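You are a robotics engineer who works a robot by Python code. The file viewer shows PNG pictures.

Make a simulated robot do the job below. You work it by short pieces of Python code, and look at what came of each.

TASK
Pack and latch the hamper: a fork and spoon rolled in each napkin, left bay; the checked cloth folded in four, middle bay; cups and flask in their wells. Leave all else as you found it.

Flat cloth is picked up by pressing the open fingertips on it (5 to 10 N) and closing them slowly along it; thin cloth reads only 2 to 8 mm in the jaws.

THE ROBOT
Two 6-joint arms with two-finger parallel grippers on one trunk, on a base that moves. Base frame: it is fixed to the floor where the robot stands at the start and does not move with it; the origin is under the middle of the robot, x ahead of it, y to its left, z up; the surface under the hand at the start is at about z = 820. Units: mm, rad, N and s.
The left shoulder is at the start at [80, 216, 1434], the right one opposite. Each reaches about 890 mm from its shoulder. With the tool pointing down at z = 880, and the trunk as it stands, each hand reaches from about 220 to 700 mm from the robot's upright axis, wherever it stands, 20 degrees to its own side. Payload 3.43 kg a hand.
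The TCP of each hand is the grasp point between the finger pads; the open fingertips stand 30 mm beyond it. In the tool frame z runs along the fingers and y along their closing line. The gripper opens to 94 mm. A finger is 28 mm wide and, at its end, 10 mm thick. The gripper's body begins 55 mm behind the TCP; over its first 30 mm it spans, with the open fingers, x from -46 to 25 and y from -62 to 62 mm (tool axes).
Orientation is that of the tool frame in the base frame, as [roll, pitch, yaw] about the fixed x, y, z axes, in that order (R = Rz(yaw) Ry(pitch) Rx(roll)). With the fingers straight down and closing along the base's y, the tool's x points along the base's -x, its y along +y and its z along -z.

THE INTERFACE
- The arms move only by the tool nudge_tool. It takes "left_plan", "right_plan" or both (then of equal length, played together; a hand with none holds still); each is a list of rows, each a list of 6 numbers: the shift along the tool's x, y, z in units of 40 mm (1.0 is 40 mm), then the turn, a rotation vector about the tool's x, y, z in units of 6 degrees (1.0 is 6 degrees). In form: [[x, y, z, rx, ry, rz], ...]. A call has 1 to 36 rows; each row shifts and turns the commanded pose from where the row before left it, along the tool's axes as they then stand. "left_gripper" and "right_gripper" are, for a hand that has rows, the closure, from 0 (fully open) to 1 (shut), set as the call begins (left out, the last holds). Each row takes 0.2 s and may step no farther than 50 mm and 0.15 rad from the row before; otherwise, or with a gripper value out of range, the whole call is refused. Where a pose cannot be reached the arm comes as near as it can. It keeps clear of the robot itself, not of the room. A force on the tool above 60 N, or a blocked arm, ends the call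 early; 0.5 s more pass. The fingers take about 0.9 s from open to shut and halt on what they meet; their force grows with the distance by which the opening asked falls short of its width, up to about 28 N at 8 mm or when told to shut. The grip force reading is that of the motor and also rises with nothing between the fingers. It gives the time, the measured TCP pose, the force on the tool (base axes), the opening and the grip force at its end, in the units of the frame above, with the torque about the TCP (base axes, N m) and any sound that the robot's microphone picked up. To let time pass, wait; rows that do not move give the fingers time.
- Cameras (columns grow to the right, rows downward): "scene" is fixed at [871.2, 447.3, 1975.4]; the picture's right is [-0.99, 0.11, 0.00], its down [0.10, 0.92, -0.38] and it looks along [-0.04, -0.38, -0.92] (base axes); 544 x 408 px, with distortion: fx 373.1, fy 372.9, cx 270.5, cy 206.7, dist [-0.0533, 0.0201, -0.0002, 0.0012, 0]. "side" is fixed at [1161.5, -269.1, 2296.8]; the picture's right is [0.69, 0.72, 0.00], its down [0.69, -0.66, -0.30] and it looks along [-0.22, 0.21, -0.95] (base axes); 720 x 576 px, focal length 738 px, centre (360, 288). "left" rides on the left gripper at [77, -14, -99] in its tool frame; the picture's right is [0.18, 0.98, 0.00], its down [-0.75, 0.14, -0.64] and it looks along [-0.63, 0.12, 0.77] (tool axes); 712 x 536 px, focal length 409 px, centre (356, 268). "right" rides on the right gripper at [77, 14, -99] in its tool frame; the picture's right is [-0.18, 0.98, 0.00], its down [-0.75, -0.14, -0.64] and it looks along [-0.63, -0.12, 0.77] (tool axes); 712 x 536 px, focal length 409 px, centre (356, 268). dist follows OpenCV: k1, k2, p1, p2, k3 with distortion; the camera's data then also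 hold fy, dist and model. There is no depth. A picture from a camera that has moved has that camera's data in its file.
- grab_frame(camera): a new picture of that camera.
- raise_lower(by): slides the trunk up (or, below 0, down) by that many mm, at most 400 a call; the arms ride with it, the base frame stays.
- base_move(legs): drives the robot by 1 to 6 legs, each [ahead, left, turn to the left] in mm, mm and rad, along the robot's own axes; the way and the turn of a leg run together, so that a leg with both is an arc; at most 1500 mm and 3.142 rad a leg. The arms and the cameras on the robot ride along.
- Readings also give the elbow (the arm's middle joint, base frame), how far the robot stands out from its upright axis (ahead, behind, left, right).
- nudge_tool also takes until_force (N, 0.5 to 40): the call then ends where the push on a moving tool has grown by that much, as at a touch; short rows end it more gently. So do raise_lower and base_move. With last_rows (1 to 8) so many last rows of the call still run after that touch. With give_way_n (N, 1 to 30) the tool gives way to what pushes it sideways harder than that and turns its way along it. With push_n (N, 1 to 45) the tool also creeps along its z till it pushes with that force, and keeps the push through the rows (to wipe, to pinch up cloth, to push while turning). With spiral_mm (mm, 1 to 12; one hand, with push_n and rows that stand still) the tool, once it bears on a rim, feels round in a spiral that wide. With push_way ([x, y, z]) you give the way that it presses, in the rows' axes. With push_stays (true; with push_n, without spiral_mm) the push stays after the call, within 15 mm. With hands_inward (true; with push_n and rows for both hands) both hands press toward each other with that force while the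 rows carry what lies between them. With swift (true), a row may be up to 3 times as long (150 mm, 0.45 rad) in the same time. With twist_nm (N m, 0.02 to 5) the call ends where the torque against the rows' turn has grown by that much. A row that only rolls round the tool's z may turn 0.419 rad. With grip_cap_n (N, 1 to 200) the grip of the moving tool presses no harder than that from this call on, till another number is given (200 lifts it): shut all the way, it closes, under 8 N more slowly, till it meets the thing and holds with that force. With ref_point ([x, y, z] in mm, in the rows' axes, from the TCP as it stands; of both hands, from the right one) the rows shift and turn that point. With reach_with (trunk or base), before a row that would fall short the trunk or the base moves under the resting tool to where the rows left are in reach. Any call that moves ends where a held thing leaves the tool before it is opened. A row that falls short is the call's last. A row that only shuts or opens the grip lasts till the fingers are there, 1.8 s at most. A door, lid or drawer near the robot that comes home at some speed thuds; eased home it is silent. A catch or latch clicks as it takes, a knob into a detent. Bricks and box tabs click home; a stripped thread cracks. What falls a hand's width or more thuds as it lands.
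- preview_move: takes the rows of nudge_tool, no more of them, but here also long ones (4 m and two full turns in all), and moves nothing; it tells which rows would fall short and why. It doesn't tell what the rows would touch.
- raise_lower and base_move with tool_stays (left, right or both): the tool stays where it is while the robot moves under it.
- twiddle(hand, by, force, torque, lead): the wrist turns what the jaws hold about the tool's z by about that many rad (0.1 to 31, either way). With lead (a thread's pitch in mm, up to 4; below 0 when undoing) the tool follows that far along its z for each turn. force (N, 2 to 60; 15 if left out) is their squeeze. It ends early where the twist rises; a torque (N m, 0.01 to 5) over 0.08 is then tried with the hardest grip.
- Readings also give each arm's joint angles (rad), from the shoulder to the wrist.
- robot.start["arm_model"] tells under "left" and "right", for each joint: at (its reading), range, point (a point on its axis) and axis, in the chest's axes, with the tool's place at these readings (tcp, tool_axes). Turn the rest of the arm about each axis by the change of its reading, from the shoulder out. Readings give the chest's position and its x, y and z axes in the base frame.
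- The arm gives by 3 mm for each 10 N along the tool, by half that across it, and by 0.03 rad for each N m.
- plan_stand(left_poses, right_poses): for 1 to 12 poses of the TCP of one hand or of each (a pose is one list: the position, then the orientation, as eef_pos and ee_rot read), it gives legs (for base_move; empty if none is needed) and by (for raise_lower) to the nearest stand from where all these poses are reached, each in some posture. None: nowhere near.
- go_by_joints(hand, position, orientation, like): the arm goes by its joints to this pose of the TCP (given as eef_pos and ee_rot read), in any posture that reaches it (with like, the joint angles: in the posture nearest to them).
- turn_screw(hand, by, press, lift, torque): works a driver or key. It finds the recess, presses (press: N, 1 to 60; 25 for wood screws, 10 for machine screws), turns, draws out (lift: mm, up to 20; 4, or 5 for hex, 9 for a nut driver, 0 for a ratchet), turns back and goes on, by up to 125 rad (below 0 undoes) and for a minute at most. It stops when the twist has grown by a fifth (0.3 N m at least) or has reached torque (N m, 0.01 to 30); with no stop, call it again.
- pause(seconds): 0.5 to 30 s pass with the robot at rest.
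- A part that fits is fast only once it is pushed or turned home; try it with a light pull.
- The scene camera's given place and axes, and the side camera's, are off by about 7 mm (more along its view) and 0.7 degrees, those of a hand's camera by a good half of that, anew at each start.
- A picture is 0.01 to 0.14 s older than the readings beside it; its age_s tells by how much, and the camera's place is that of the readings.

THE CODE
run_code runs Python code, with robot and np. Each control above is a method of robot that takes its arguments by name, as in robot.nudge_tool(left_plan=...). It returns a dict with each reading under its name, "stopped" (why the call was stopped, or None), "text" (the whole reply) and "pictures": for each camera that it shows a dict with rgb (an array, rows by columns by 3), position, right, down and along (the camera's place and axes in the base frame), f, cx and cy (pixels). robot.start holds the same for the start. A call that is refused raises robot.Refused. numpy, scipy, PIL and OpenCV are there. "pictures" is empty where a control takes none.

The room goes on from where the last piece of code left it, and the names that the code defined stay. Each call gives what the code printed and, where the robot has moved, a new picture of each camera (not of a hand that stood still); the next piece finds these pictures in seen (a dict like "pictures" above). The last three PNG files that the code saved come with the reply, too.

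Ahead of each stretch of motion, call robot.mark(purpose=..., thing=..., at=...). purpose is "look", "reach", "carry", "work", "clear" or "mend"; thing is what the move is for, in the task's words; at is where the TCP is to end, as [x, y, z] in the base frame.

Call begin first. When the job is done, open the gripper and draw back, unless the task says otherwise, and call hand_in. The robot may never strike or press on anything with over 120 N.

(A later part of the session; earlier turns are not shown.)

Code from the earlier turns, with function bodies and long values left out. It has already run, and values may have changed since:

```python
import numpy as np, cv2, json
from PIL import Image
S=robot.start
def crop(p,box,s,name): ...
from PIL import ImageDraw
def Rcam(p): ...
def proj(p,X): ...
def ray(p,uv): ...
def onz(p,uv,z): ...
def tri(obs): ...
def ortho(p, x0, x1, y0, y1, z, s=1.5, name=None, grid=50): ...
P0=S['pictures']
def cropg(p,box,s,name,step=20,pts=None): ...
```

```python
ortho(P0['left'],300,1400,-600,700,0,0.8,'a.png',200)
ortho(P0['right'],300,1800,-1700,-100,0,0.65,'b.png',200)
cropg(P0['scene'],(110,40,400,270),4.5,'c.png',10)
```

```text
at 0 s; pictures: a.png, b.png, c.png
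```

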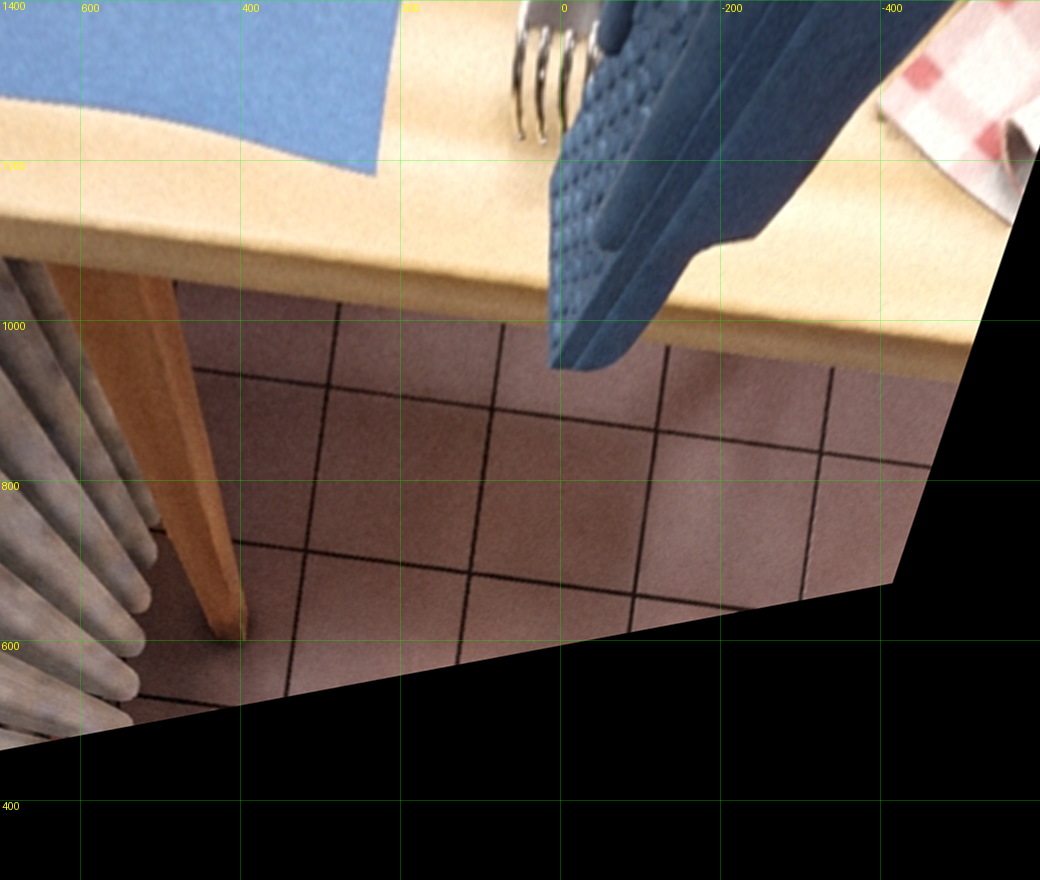

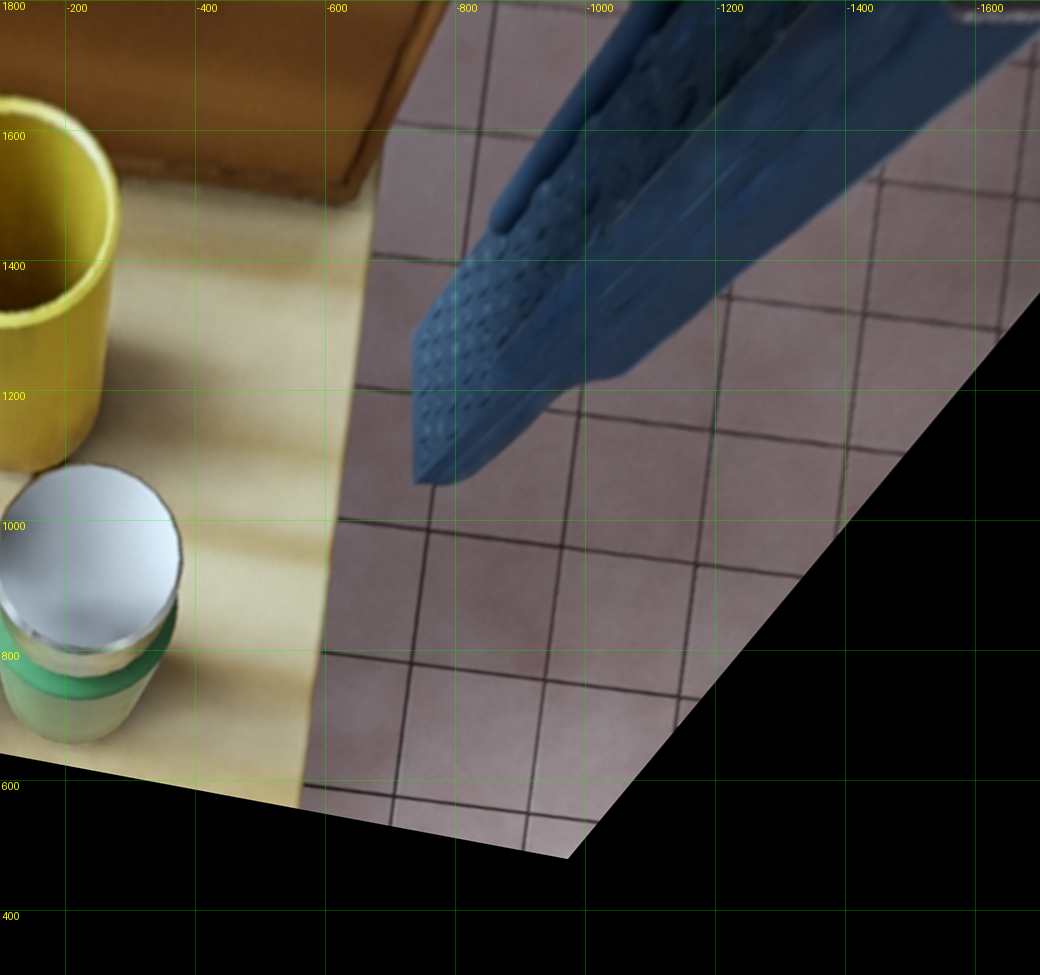

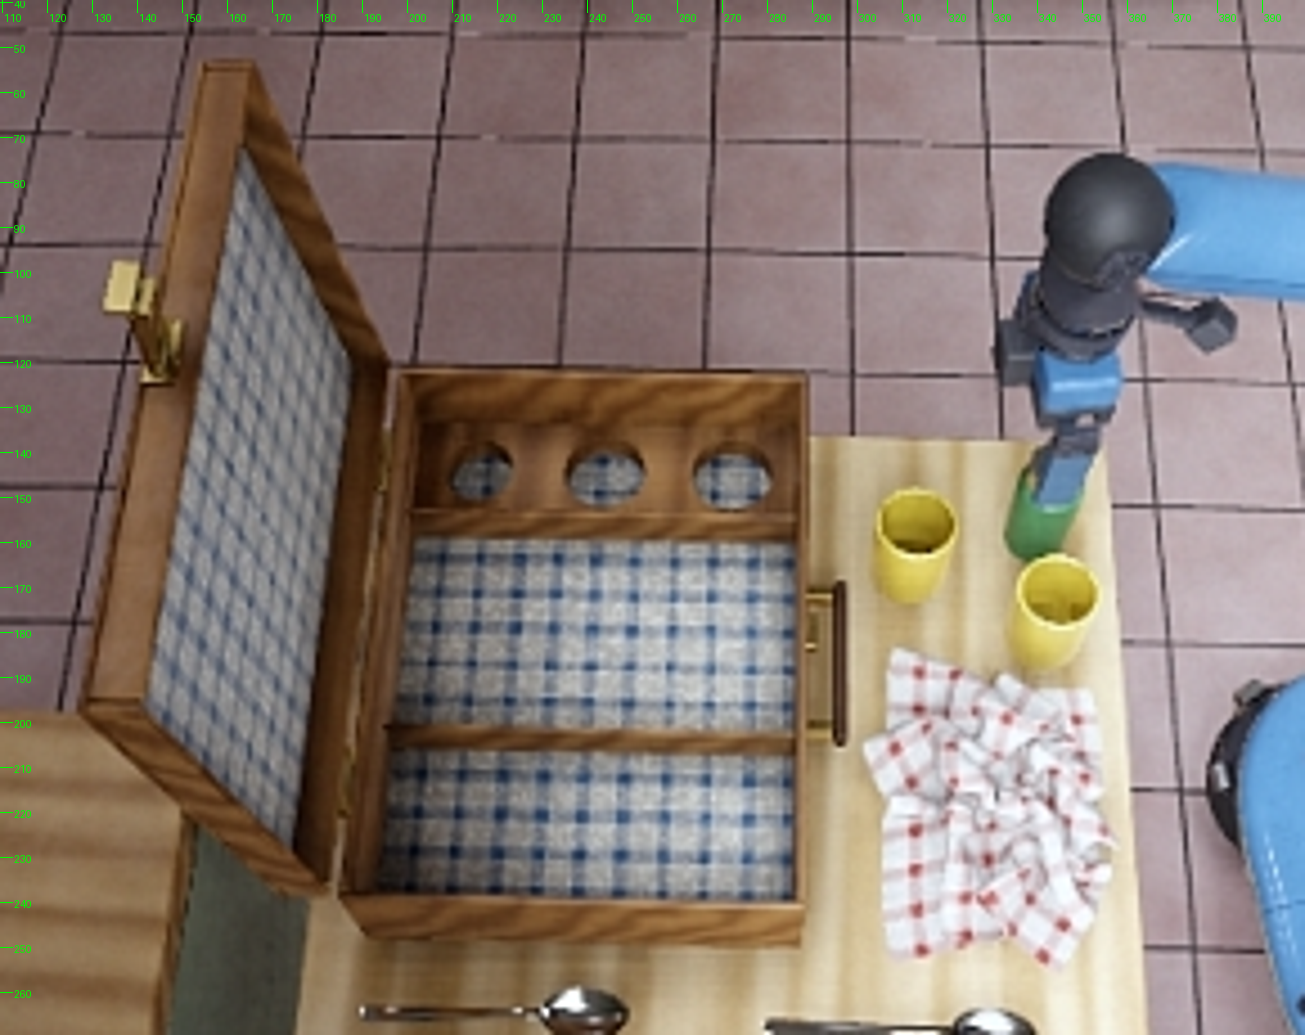

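```python
from scipy.optimize import least_squares
from scipy.spatial.transform import Rotation as Rot
from scipy import ndimage as ndi
def cross_refine(p,x,y,ang=-7.4):
    a=np.radians(ang);u=np.array([np.cos(a),np.sin(a),0]);v=np.array([-np.sin(a),np.cos(a),0])
    X=np.array([x,y,0.])
    g=cv2.cvtColor(p['rgb'],cv2.COLOR_RGB2GRAY).astype(np.float32)
    t=np.arange(-45,45.1,1.)
    for it in range(2):
        A,B=np.meshgrid(t,t,indexing='ij'); P=X+A.reshape(-1,1)*u+B.reshape(-1,1)*v
        uv=proj(p,P).astype(np.float32); im=cv2.remap(g,uv[:,0].reshape(A.shape),uv[:,1].reshape(A.shape),cv2.INTER_CUBIC)
        o=[]
        for ax in (1,0):
            pr=im.mean(ax); pr=ndi.gaussian_filter1d(pr,2.5)-ndi.gaussian_filter1d(pr,10); i=np.argmin(pr[25:-25])+25
            o.append(t[i]+0.5*(pr[i-1]-pr[i+1])/(pr[i-1]-2*pr[i]+pr[i+1]))
        X=X+o[0]*u+o[1]*v
    return X,proj(p,X)[0]
cr={'scene':[(1500-r/.55,700-c/.55) for c,r in [(1061,213),(1170,228),(1049,320),(1159,335),(1035,428),(1146,443),(1022,537),(1132,552),(1008,646),(1118,661),(897,530),(184,662),(156,882),(143,993),(737,846),(847,860),(724,955),(833,970)]],
'side':[(1500-r/.55,700-c/.55) for c,r in [(466,122),(674,264),(659,376),(772,392),(644,487),(756,503),(868,519),(629,600),(741,615),(853,630),(614,711),(726,726),(599,822),(711,837),(584,933),(152,765),(137,875),(122,986)]],
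'left':[(1400-r/.8,700-c/.8) for c,r in [(328,386),(492,408),(657,430),(821,452),(306,550),(470,573),(634,595)]],
'right':[(1800-r/.65,-100-c/.65) for c,r in [(429,531),(563,547),(697,564),(411,663),(545,680),(393,796),(713,430),(847,447),(864,314),(480,132)]]}
FL=[]
a=np.radians(-7.4);U=np.array([np.cos(a),np.sin(a),0]);V=np.array([-np.sin(a),np.cos(a),0])
for k in cr:
    for x,y in cr[k]:
        X,uv=cross_refine(P0[k],x,y); FL.append((k,X,uv))
        print(k,np.round([X@U,X@V]),np.round(np.array([X@U,X@V])/205,2))
```

```text
scene [ 1273. -1053.] [ 6.21 -5.14]
scene [ 1272. -1265.] [ 6.21 -6.17]
scene [ 1066. -1055.] [ 5.2  -5.15]
scene [ 1065. -1264.] [ 5.2  -6.17]
scene [  859. -1057.] [ 4.19 -5.16]
scene [  857. -1263.] [ 4.18 -6.16]
scene [  653. -1102.] [ 3.18 -5.38]
scene [  652. -1265.] [ 3.18 -6.17]
scene [  443. -1102.] [ 2.16 -5.38]
scene [  522. -1261.] [ 2.55 -6.15]
scene [ 652. -842.] [ 3.18 -4.11]
scene [247. 400.] [1.2  1.95]
scene [-164.  402.] [-0.8   1.96]
scene [-370.  403.] [-1.81  1.97]
scene [  34. -634.] [ 0.16 -3.09]
scene [  31. -840.] [ 0.15 -4.1 ]
scene [-173. -633.] [-0.85 -3.09]
scene [-176. -840.] [-0.86 -4.1 ]
side [1286.   19.] [6.27 0.1 ]
side [1079. -390.] [ 5.26 -1.9 ]
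side [ 873. -389.] [ 4.26 -1.9 ]
side [ 872. -595.] [ 4.26 -2.9 ]
side [ 668. -389.] [ 3.26 -1.9 ]
side [ 667. -594.] [ 3.25 -2.9 ]
side [ 666. -799.] [ 3.25 -3.9 ]
side [ 462. -387.] [ 2.26 -1.89]
side [ 462. -592.] [ 2.25 -2.89]
side [ 461. -797.] [ 2.25 -3.89]
side [ 257. -386.] [ 1.26 -1.88]
side [ 257. -591.] [ 1.25 -2.88]
side [  52. -385.] [ 0.26 -1.88]
side [  52. -590.] [ 0.25 -2.88]
side [-153. -385.] [-0.74 -1.88]
side [ 54. 437.] [0.26 2.13]
side [-151.  437.] [-0.74  2.13]
side [-356.  438.] [-1.74  2.14]
left [871. 406.] [4.25 1.98]
left [871. 199.] [4.25 0.97]
left [870.  -9.] [ 4.24 -0.04]
left [ 869. -216.] [ 4.24 -1.05]
left [664. 407.] [3.24 1.99]
left [663. 200.] [3.24 0.98]
left [663.  -7.] [ 3.23 -0.03]
right [1073. -626.] [ 5.24 -3.05]
right [1074. -833.] [ 5.24 -4.06]
right [ 1075. -1041.] [ 5.25 -5.08]
right [ 867. -626.] [ 4.23 -3.05]
right [ 868. -833.] [ 4.23 -4.06]
right [ 661. -626.] [ 3.22 -3.05]
right [ 1282. -1040.] [ 6.25 -5.07]
right [ 1283. -1248.] [ 6.26 -6.09]
right [ 1490. -1248.] [ 7.27 -6.09]
right [1691. -625.] [ 8.25 -3.05]
at 0 s; pictures: none, as the robot has not moved
```

```python
ortho(P0['right'],500,850,-300,0,820,3.2,'a.png')
ortho(P0['scene'],480,830,-400,0,820,3,'b.png')
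ortho(P0['side'],480,830,-300,100,820,3,'c.png')
```

```text
at 0 s; pictures: a.png, b.png, c.png
```

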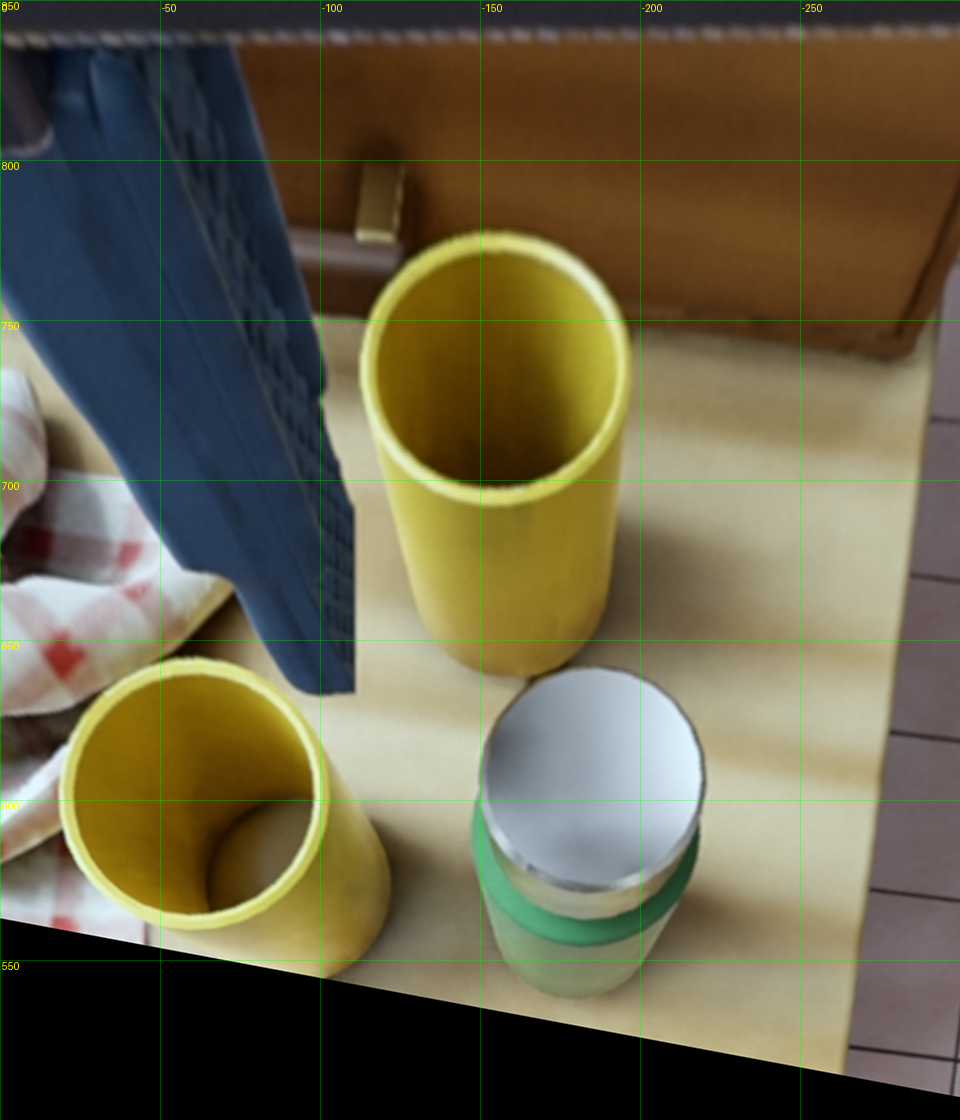

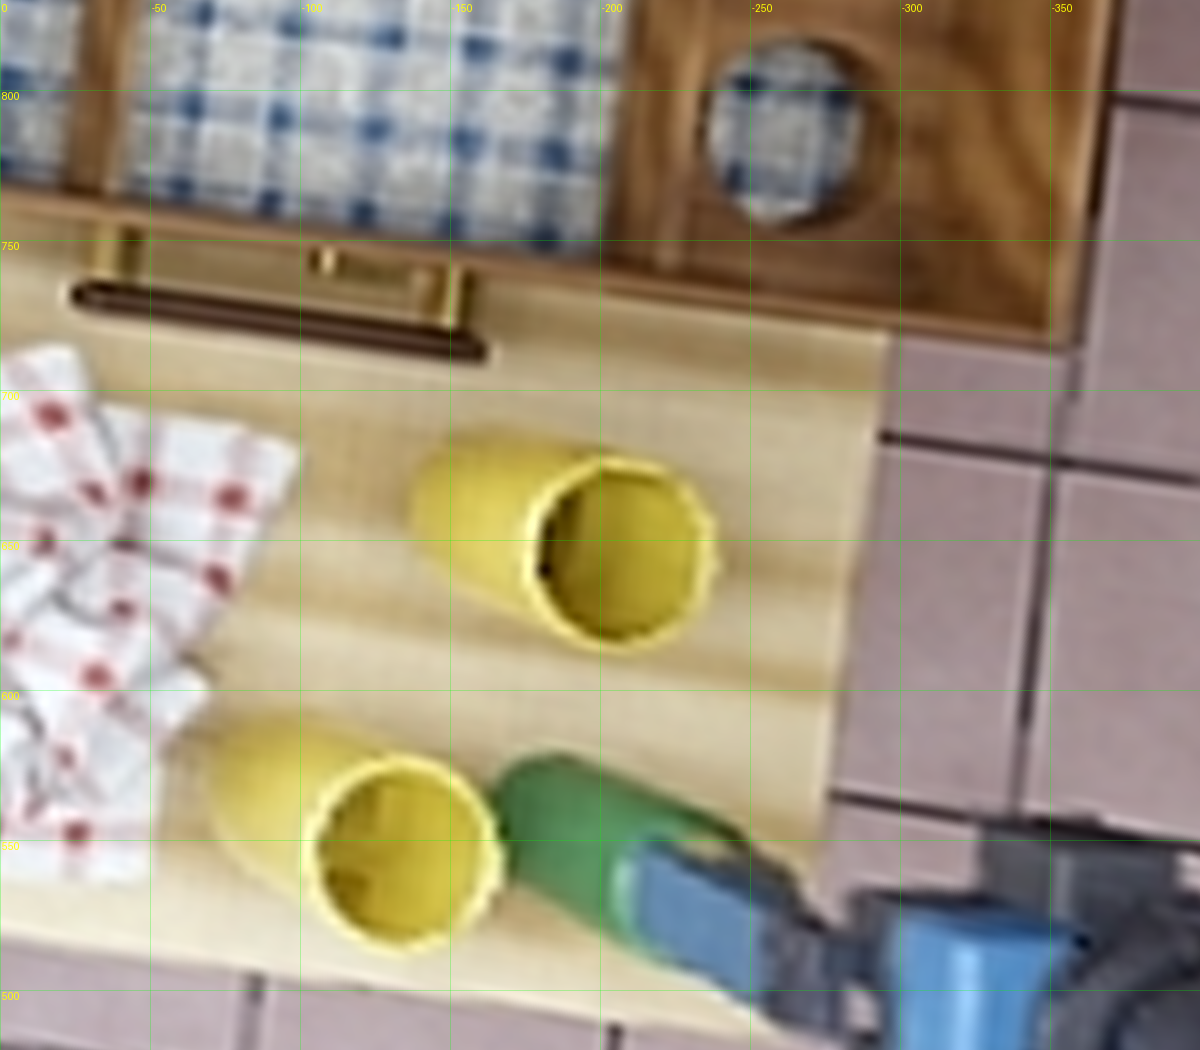

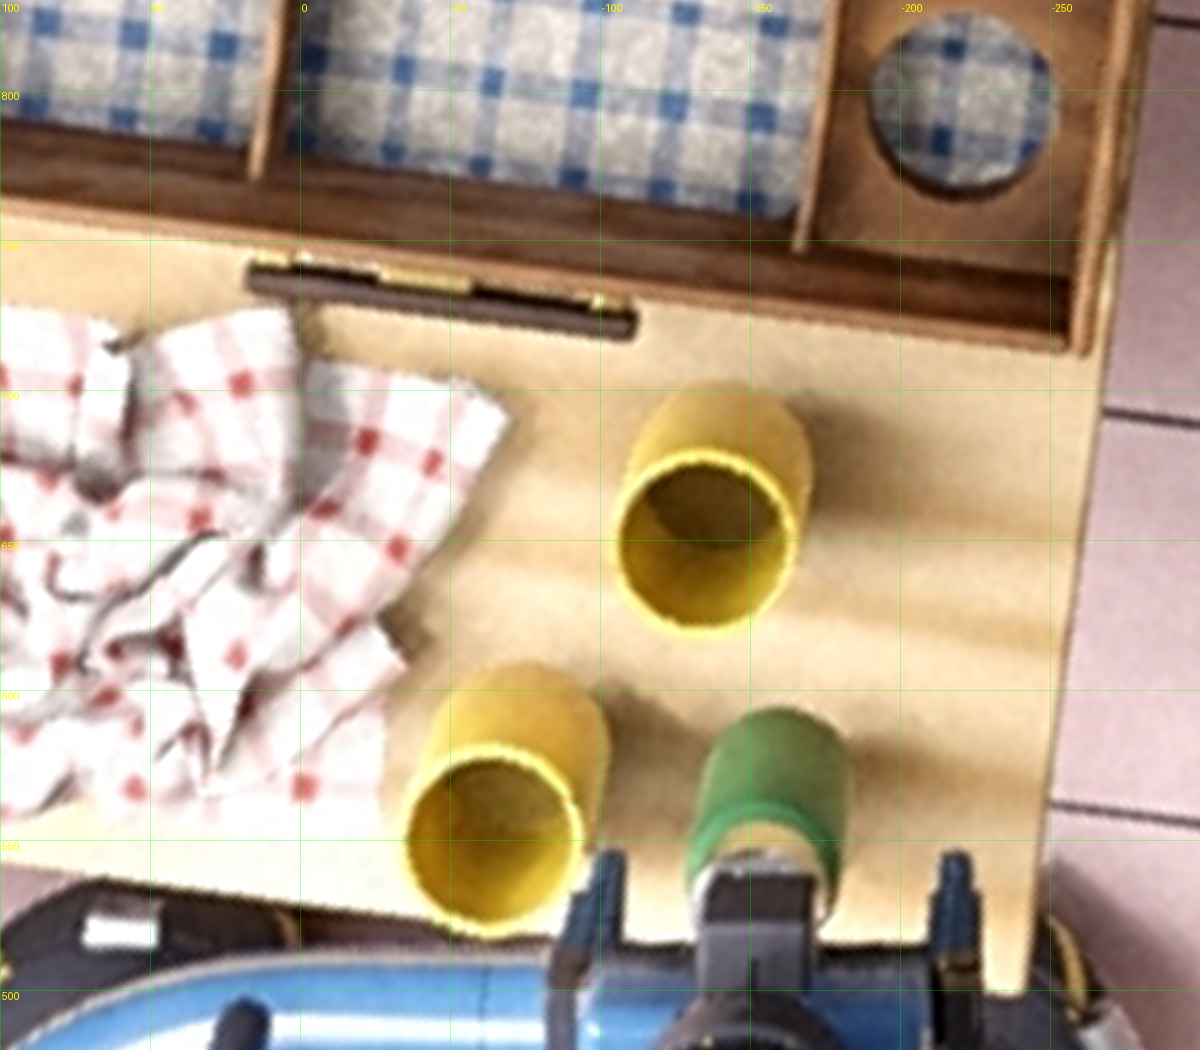

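```python
def o2uv(k,c,r,s,x1,y1,z=820,P=None): return proj((P or P0)[k],[x1-r/s,y1-c/s,z])[0]
FL2=[(k,int(round(X@U/206-0.23)),int(round(X@V/206+(0 if k!='side' else -0.12))),uv) for n,(k,X,uv) in enumerate(FL) if n not in (6,8,9)]
OB={}
sc=[(275,154),(609,202),(553,538),(221,487),(225,519),(559,569),(504,905),(172,854)]
sd=[(243,135),(578,184),(524,520),(191,470),(194,502),(529,551),(474,886),(142,837)]
for i in range(8): OB['n%d'%i]=[('scene',o2uv('scene',*sc[i],1.3,1280,700)),('side',o2uv('side',*sd[i],1.3,1280,700))]
OB['n6'].append(('left',o2uv('left',804,458,2.4,780,650)))
for nm,(r_,s_,d_) in {'cupA':((495,369),(621,554),(706,541)),'cupB':((194,792),(402,854),(494,841)),'d1':((130,551),(232,497),(433,461)),'d3':((62,657),(218,578),(398,548))}.items():
    OB[nm]=[('right',o2uv('right',*r_,3.2,850,0)),('scene',o2uv('scene',*s_,3,830,0)),('side',o2uv('side',*d_,3,830,100))]
KN=[('side',o2uv('side',611,851,3,830,100),np.array([578.4+10,-184.1+51,950.2]),2.0),('side',o2uv('side',957,851,3,830,100),np.array([578.4+10,-184.1-51,950.2]),2.0)]
cams=['scene','side','left','right']; names=list(OB)
def corr(p,d):
    q=dict(p); Rm=Rcam(p); Rn=Rot.from_rotvec(d[3:]).as_matrix()@Rm
    q['right'],q['down'],q['along']=Rn; q['position']=p['position']+Rm.T@d[:3]; return q
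def res(z,show=False):
    C={k:corr(P0[k],z[6*i:6*i+6]) for i,k in enumerate(cams)}
    u0,v0,an,pit,zt=z[24:29]; X=z[29:].reshape(-1,3); r=[]
    u=np.array([np.cos(an),np.sin(an),0]);v=np.array([-np.sin(an),np.cos(an),0])
    for k,i,j,uv in FL2: r+=list((proj(C[k],(u0+i*pit)*u+(v0+j*pit)*v)[0]-uv)/0.3)
    for n,nm in enumerate(names):
        for k,uv in OB[nm]: r+=list((proj(C[k],X[n])[0]-uv)/(0.4 if k in('scene','side') else 1.0))
        if nm[0]=='n': r.append((X[n,2]-zt-1)/0.5)
    for k,uv,Y,sg in KN: r+=list((proj(C[k],Y)[0]-uv)/sg)
    for i,k in enumerate(cams):
        f=1 if i<2 else .55
        r+=list(z[6*i:6*i+3]/(f*np.array([5,5,8])));r+=list(z[6*i+3:6*i+6]/(f*np.radians(.55)))
    r.append((zt-820)/8)
    return np.array(r)
z0=np.r_[np.zeros(24),47,-5,a,206,820,np.ravel([tri([(P0[k],uv) for k,uv in OB[n]])[0] for n in names])]
sol=least_squares(res,z0,loss='soft_l1',x_scale='jac'); z=sol.x
print(np.sqrt(np.mean(sol.fun**2)),np.abs(sol.fun).max())
CORR={k:z[6*i:6*i+6].copy() for i,k in enumerate(cams)}
for k in cams: print(k,np.round(CORR[k][:3],1),np.round(np.degrees(CORR[k][3:]),2))
print(z[24:29],np.degrees(z[26]))
for n,X in zip(names,z[29:].reshape(-1,3)): print(n,np.round(X,1))
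cov=np.linalg.inv(sol.jac.T@sol.jac); print(np.round(np.sqrt(np.diag(cov))[24:35],2))
```

```text
2.9220801390170847 27.52760085837778
scene [-0.5 -1.5 -0.5] [0.47 0.1  0.21]
side [-8.1 -2.4 -4.2] [0.16 0.36 0.14]
left [ 1.9 -0.2  4.4] [-0.18 -0.27  0.06]
right [ 0.8 -0.3  0.8] [ 0.02 -0.19 -0.31]
[ 4.26702024e+01  1.15760724e+00 -1.29996966e-01  2.05894993e+02
  8.20368755e+02] -7.448277476783137
n0 [1163.7  498.4  821.4]
n1 [1127.2  241.5  821.4]
n2 [868.6 282.5 821.3]
n3 [906.5 538.1 821.4]
n4 [881.9 535.3 821.4]
n5 [844.8 278.3 821.4]
n6 [586.6 319.4 821.4]
n7 [624.  574.7 821.3]
cupA [ 665.5 -157.3  896.8]
cupB [572.3 -91.9 898.6]
d1 [668.5 -60.1 832.1]
d3 [628.8 -36.4 851.5]
[2.83 2.97 0.   0.43 2.45 3.1  3.19 2.5  2.67 2.81 2.49]
at 0 s; pictures: none, as the robot has not moved
```

```python
lab=[]
for k,i,j,uv in FL2: lab+=[(k,i,j)]*2
for nm in names:
    for k,uv in OB[nm]: lab+=[(nm,k)]*2
    if nm[0]=='n': lab.append((nm,'z'))
for k in KN: lab+=['tip']*2
for l,f in zip(lab,sol.fun):
    if abs(f)>2.5: print(l,round(f,1))
```

```text
('cupB', 'scene') -3.7
('d1', 'right') -22.8
('d3', 'scene') 16.0
('d3', 'scene') 7.9
('d3', 'side') -27.5
at 0 s; pictures: none, as the robot has not moved
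```

```python
del OB['d1'],OB['d3']; names=list(OB)
z0=np.r_[z[:29],np.ravel([tri([(P0[k],uv) for k,uv in OB[n]])[0] for n in names])]
sol=least_squares(res,z0,loss='soft_l1',x_scale='jac'); z=sol.x
print(np.sqrt(np.mean(sol.fun**2)),np.abs(sol.fun).max())
CORR={k:z[6*i:6*i+6].copy() for i,k in enumerate(cams)}
for k in cams: print(k,np.round(CORR[k][:3],1),np.round(np.degrees(CORR[k][3:]),2))
print(z[24:29],np.degrees(z[26]))
TA=z[26]; TU=np.array([np.cos(TA),np.sin(TA),0]); TV=np.array([-np.sin(TA),np.cos(TA),0]); TZ=np.array([0,0,1.]); TR=np.array([TU,TV,TZ])
def T(X): return np.asarray(X)@TR.T      # base -> table-aligned (u ahead, v left)
def B(x): return np.asarray(x,float)@TR
def cc(P): return {k:corr(p,CORR[k]) for k,p in P.items() if k in CORR}
C0=cc(P0)
for n,X in zip(names,z[29:].reshape(-1,3)): print(n,np.round(X,1),np.round(T(X),1))
def s1(c,r): return (110+c/4.5-.5,40+r/4.5-.5)
def s2(c,r): return (140+c/2.8-.5,140+r/2.8-.5)
H={'NL':((803,905),(686,268)),'NR':((807,372),(203,598)),'FL':((340,895),(950,608)),'FR':((398,366),(455,975)),
'lidLrim':((139,703),(1083,528)),'lidLtop':((81,703),(1117,572)),'lidRrim':((254,62),(441,1002)),'lidRtop':((203,61),(476,1052)),
'w1':((733,476),(317,642)),'w2':((606,474),(393,754)),'w3':((481,473),(472,868)),'divLn':((795,733),(534,407)),'divLf':((390,726),(771,730)),'divRn':((795,517),(330,545)),'hR':((840,582),(364,468)),'hL':((840,746),(505,375))}
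for n,(a_,b_) in H.items():
    X,e=tri([(C0['scene'],s1(*a_)),(C0['side'],s2(*b_))]); print(n,np.round(X),np.round(T(X),1),np.round(e,1))
def orthoT(p,u0,u1,v0,v1,z,s=1.5,name=None,grid=50,pts=None):
    q=dict(p); q['position']=T(p['position'])
    for k in('right','down','along'): q[k]=T(p[k])
    im=ortho(q,u0,u1,v0,v1,z,s,name,grid)
    if pts is not None and name:
        I=Image.open(name); d=ImageDraw.Draw(I)
        for x in pts: c=(v1-x[1])*s; r=(u1-x[0])*s; d.ellipse([c-2,r-2,c+2,r+2],fill=(255,0,255))
        I.save(name)
    return im
orthoT(C0['scene'],480,1180,-250,760,821,1.35,'a.png')
orthoT(C0['side'],480,1180,-250,760,821,1.35,'b.png')
```

```text
0.3786068897439369 1.4135428571870534
scene [-1.9 -2.6 -1. ] [0.51 0.05 0.27]
side [-5.4  0.  -2.9] [0.07 0.44 0.18]
left [1.6 0.3 3. ] [-0.25 -0.38  0.08]
right [ 0.8 -2.5 -2.1] [ 0.09 -0.3  -0.26]
[ 4.11258434e+01  1.04806193e+00 -1.28616419e-01  2.05926730e+02
  8.20514245e+02] -7.369177991871367
n0 [1163.5  498.5  821.5] [1089.9  643.7  821.5]
n1 [1127.3  241.8  821.5] [1086.9  384.4  821.5]
n2 [868.8 282.7 821.5] [825.3 391.7 821.5]
n3 [906.4 538.1 821.5] [829.8 649.9 821.5]
n4 [881.8 535.3 821.5] [805.8 644.  821.5]
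n5 [845.  278.4 821.5] [802.3 384.5 821.5]
n6 [586.6 319.4 821.5] [540.8 392.  821.5]
n7 [623.8 574.6 821.5] [544.9 649.9 821.5]
cupA [ 665.4 -156.5  894.6] [680.  -69.8 894.6]
cupB [570.7 -89.5 895.3] [577.5 -15.5 895.3]
NL [786. 133. 918.] [762.9 232.4 918.5] [0.3 0.3]
NR [ 734. -275.  925.] [ 763.6 -178.7  925. ] [1.3 1.3]
FL [1090.   92.  914.] [1068.7  231.3  914.4] [1. 1.]
FR [1037. -316.  923.] [1069.4 -180.1  922.7] [0.1 0.1]
lidLrim [1122.   90. 1232.] [1101.5  233.5 1232.4] [0.9 0.9]
lidLtop [1151.   86. 1231.] [1130.6  233.3 1230.8] [0.6 0.6]
lidRrim [1069. -320. 1227.] [1101.1 -180.6 1226.7] [0.3 0.3]
lidRtop [1099. -324. 1228.] [1131.1 -180.  1227.8] [0.3 0.3]
w1 [ 793. -236.  851.] [ 816.7 -132.8  851.2] [0.5 0.5]
w2 [ 890. -250.  850.] [ 914.9 -133.3  850.4] [0.1 0.1]
w3 [ 987. -262.  850.] [1012.1 -132.9  849.6] [0.6 0.6]
divLn [774.  -9. 870.] [768.6  90.5 869.6] [1.3 1.3]
divLf [1061.  -48.  865.] [1058.6   89.   865.3] [0.5 0.5]
divRn [ 751. -184.  871.] [768.8 -86.4 870.5] [0.2 0.2]
hR [ 724. -129.  866.] [734.4 -34.6 865.8] [0.1 0.1]
hL [739.  -4. 852.] [732.9  91.1 851.5] [1.3 1.3]
at 0 s; pictures: a.png, b.png
```

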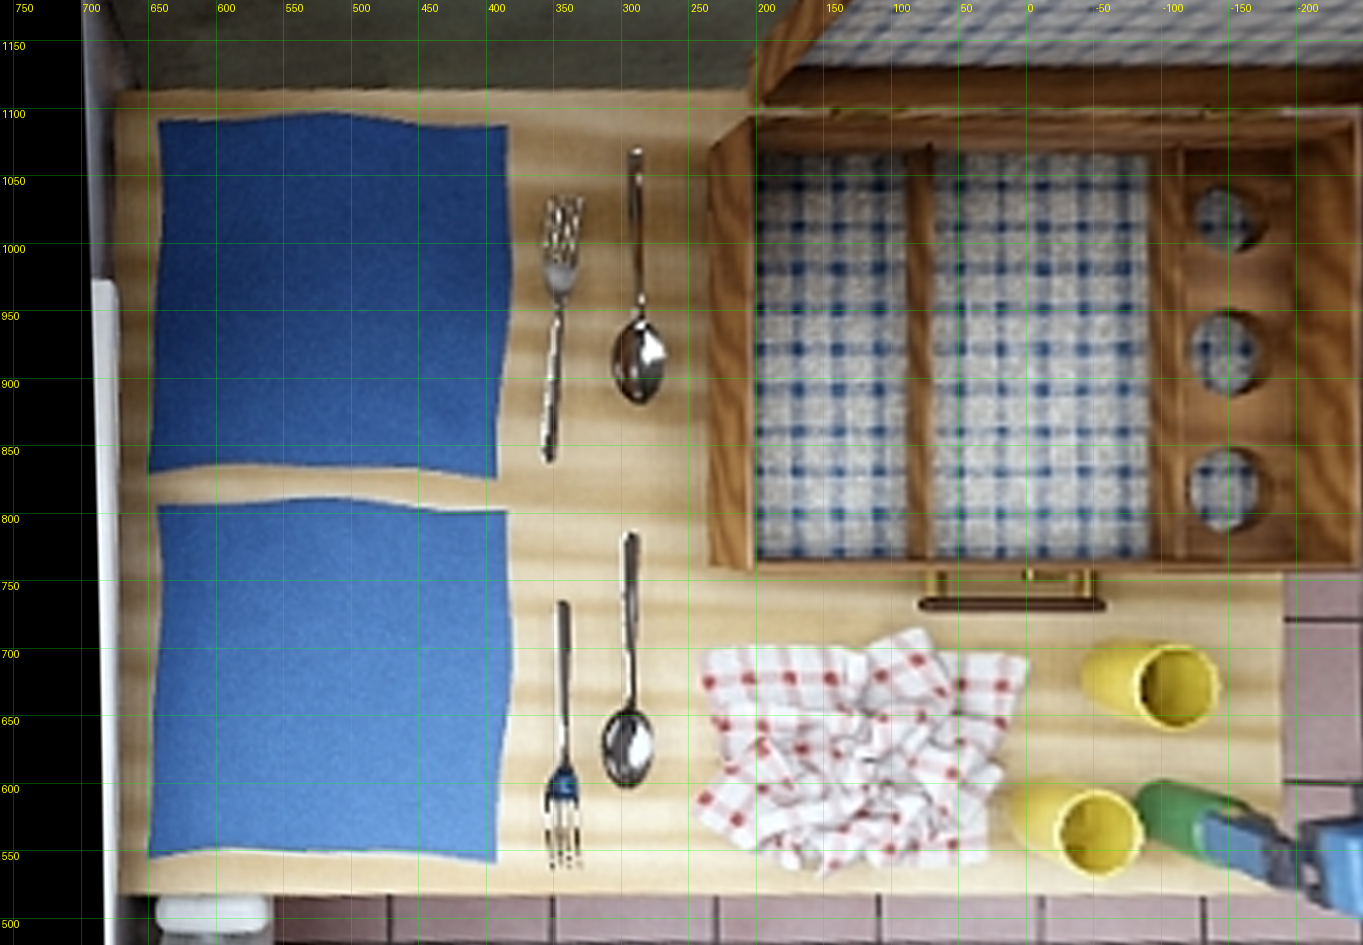

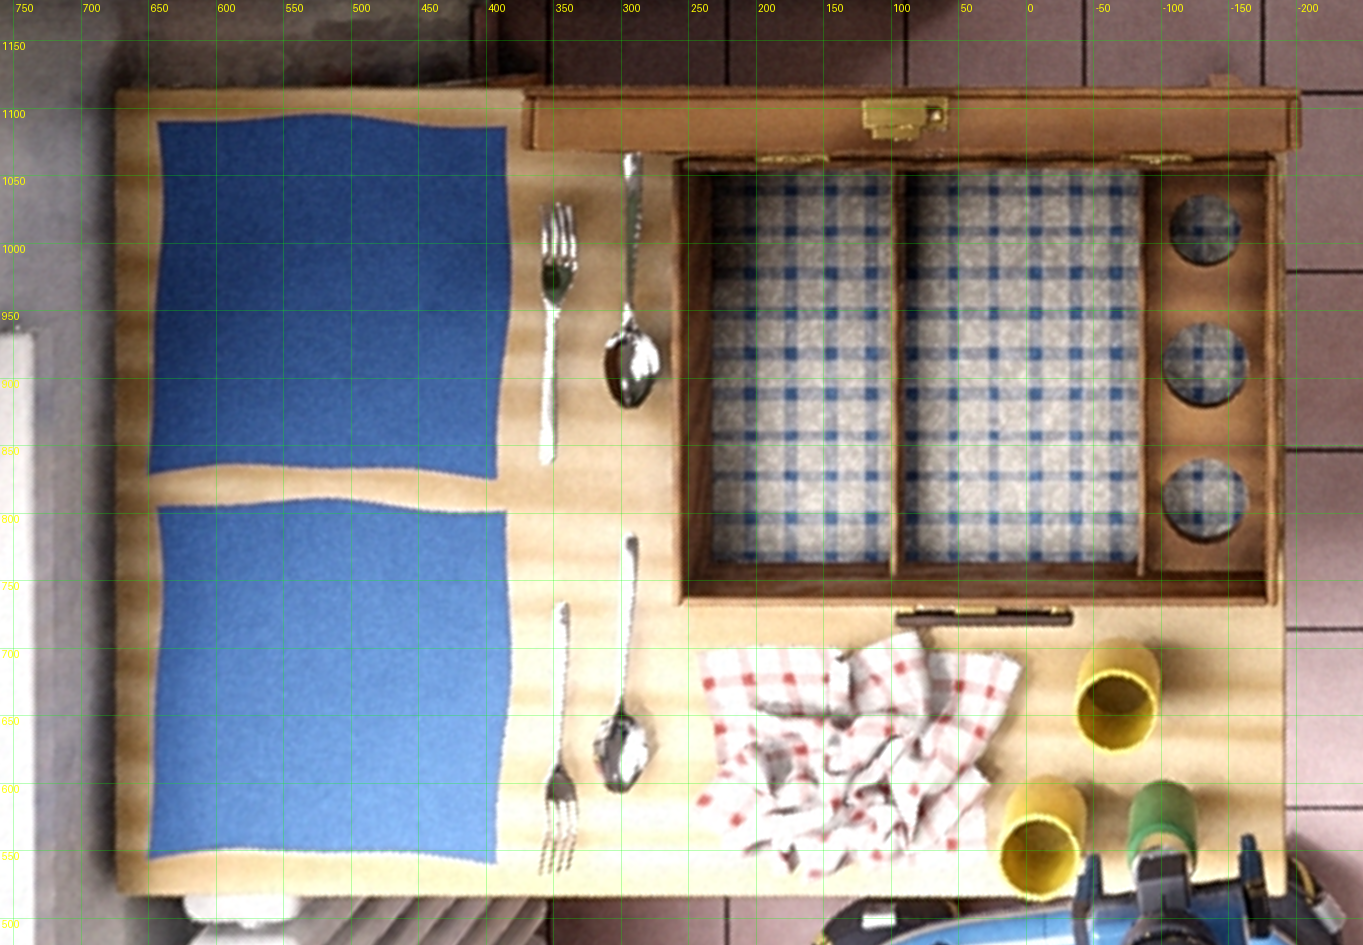

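```python
def s3(c,r): return (330+c/4.5-.5,150+r/4.5-.5)   # scene crop
def s4(c,r): return (60+c/3-.5,r/3-.5)            # side crop
def s5(c,r): return (330+c/3.2-.5,50+r/3.2-.5)
def s6(c,r): return (110+c/3.5-.5,40+r/3.5-.5)
for n,(a_,b_) in {'rodL':(s3(322,508),s4(548,578)),'estop':(s3(460,527),s4(486,467)),'wheelL':(s3(305,600),s4(620,580)),'sill':(s6(354,1266),s5(908,430)),'thermo':(s3(303,938),s4(1016,240))}.items():
    X,e=tri([(C0['scene'],a_),(C0['side'],b_)]); print(n,np.round(X),np.round(T(X),1),np.round(e,1))
# rods: intersect planes
def plane(p,a,b): n=np.cross(ray(p,a),ray(p,b)); return n/np.linalg.norm(n),p['position']
for nm,(pa,pb) in {'r1':((s3(322,508),s3(900,60)),(s4(548,578),s4(75,0))),'r2':((s3(322,508),s3(960,215)),(s4(548,578),s4(265,15)))}.items():
    n1,o1=plane(C0['scene'],*pa); n2,o2=plane(C0['side'],*pb)
    for zz in (250,790,820,1200): print(nm,zz,np.round(np.linalg.solve(np.array([n1,n2,[0,0,1]]),[n1@o1,n2@o2,zz])))
print('leg',T(onz(C0['left'],o2uv('left',232,640,.8,1400,700,0),0)),T(onz(C0['left'],o2uv('left',246,610,.8,1400,700,0),0)))
for c,r in [(132,720),(138,690),(145,645),(150,600)]: print('rad foot z=0/100',np.round(T(onz(C0['left'],o2uv('left',c,r,.8,1400,700,0),0))),np.round(T(onz(C0['left'],o2uv('left',c,r,.8,1400,700,0),100))))
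orthoT(C0['side'],-400,700,-400,800,120,1.0,'a.png',100)
orthoT(C0['scene'],-400,700,-400,800,120,1.0,'b.png',100)
```

```text
rodL [223. 106. 283.] [208.  134.  282.9] [1.4 1.4]
estop [ 84. 141. 279.] [ 65.  150.9 279.4] [0.9 0.9]
wheelL [223. 181. 169.] [198.  208.3 168.8] [0.1 0.1]
sill [1031.  535.  947.] [953.7 662.8 947.2] [0.9 0.9]
thermo [475. 492. 740.] [408.  549.2 740.2] [7.2 7.2]
r1 250 [231. 110. 250.]
r1 790 [114.  39. 790.]
r1 820 [108.  36. 820.]
r1 1200 [  26.  -14. 1200.]
r2 250 [230. 105. 250.]
r2 790 [110. 113. 790.]
r2 820 [104. 113. 820.]
r2 1200 [  20.  118. 1200.]
leg [537.04400257 489.34888547   0.        ] [576.39152632 477.03191657   0.        ]
rad foot z=0/100 [422. 600.   0.] [416. 581. 100.]
rad foot z=0/100 [460. 597.   0.] [450. 578. 100.]
rad foot z=0/100 [516. 596.   0.] [502. 577. 100.]
rad foot z=0/100 [573. 597.   0.] [553. 578. 100.]
at 0 s; pictures: a.png, b.png
```

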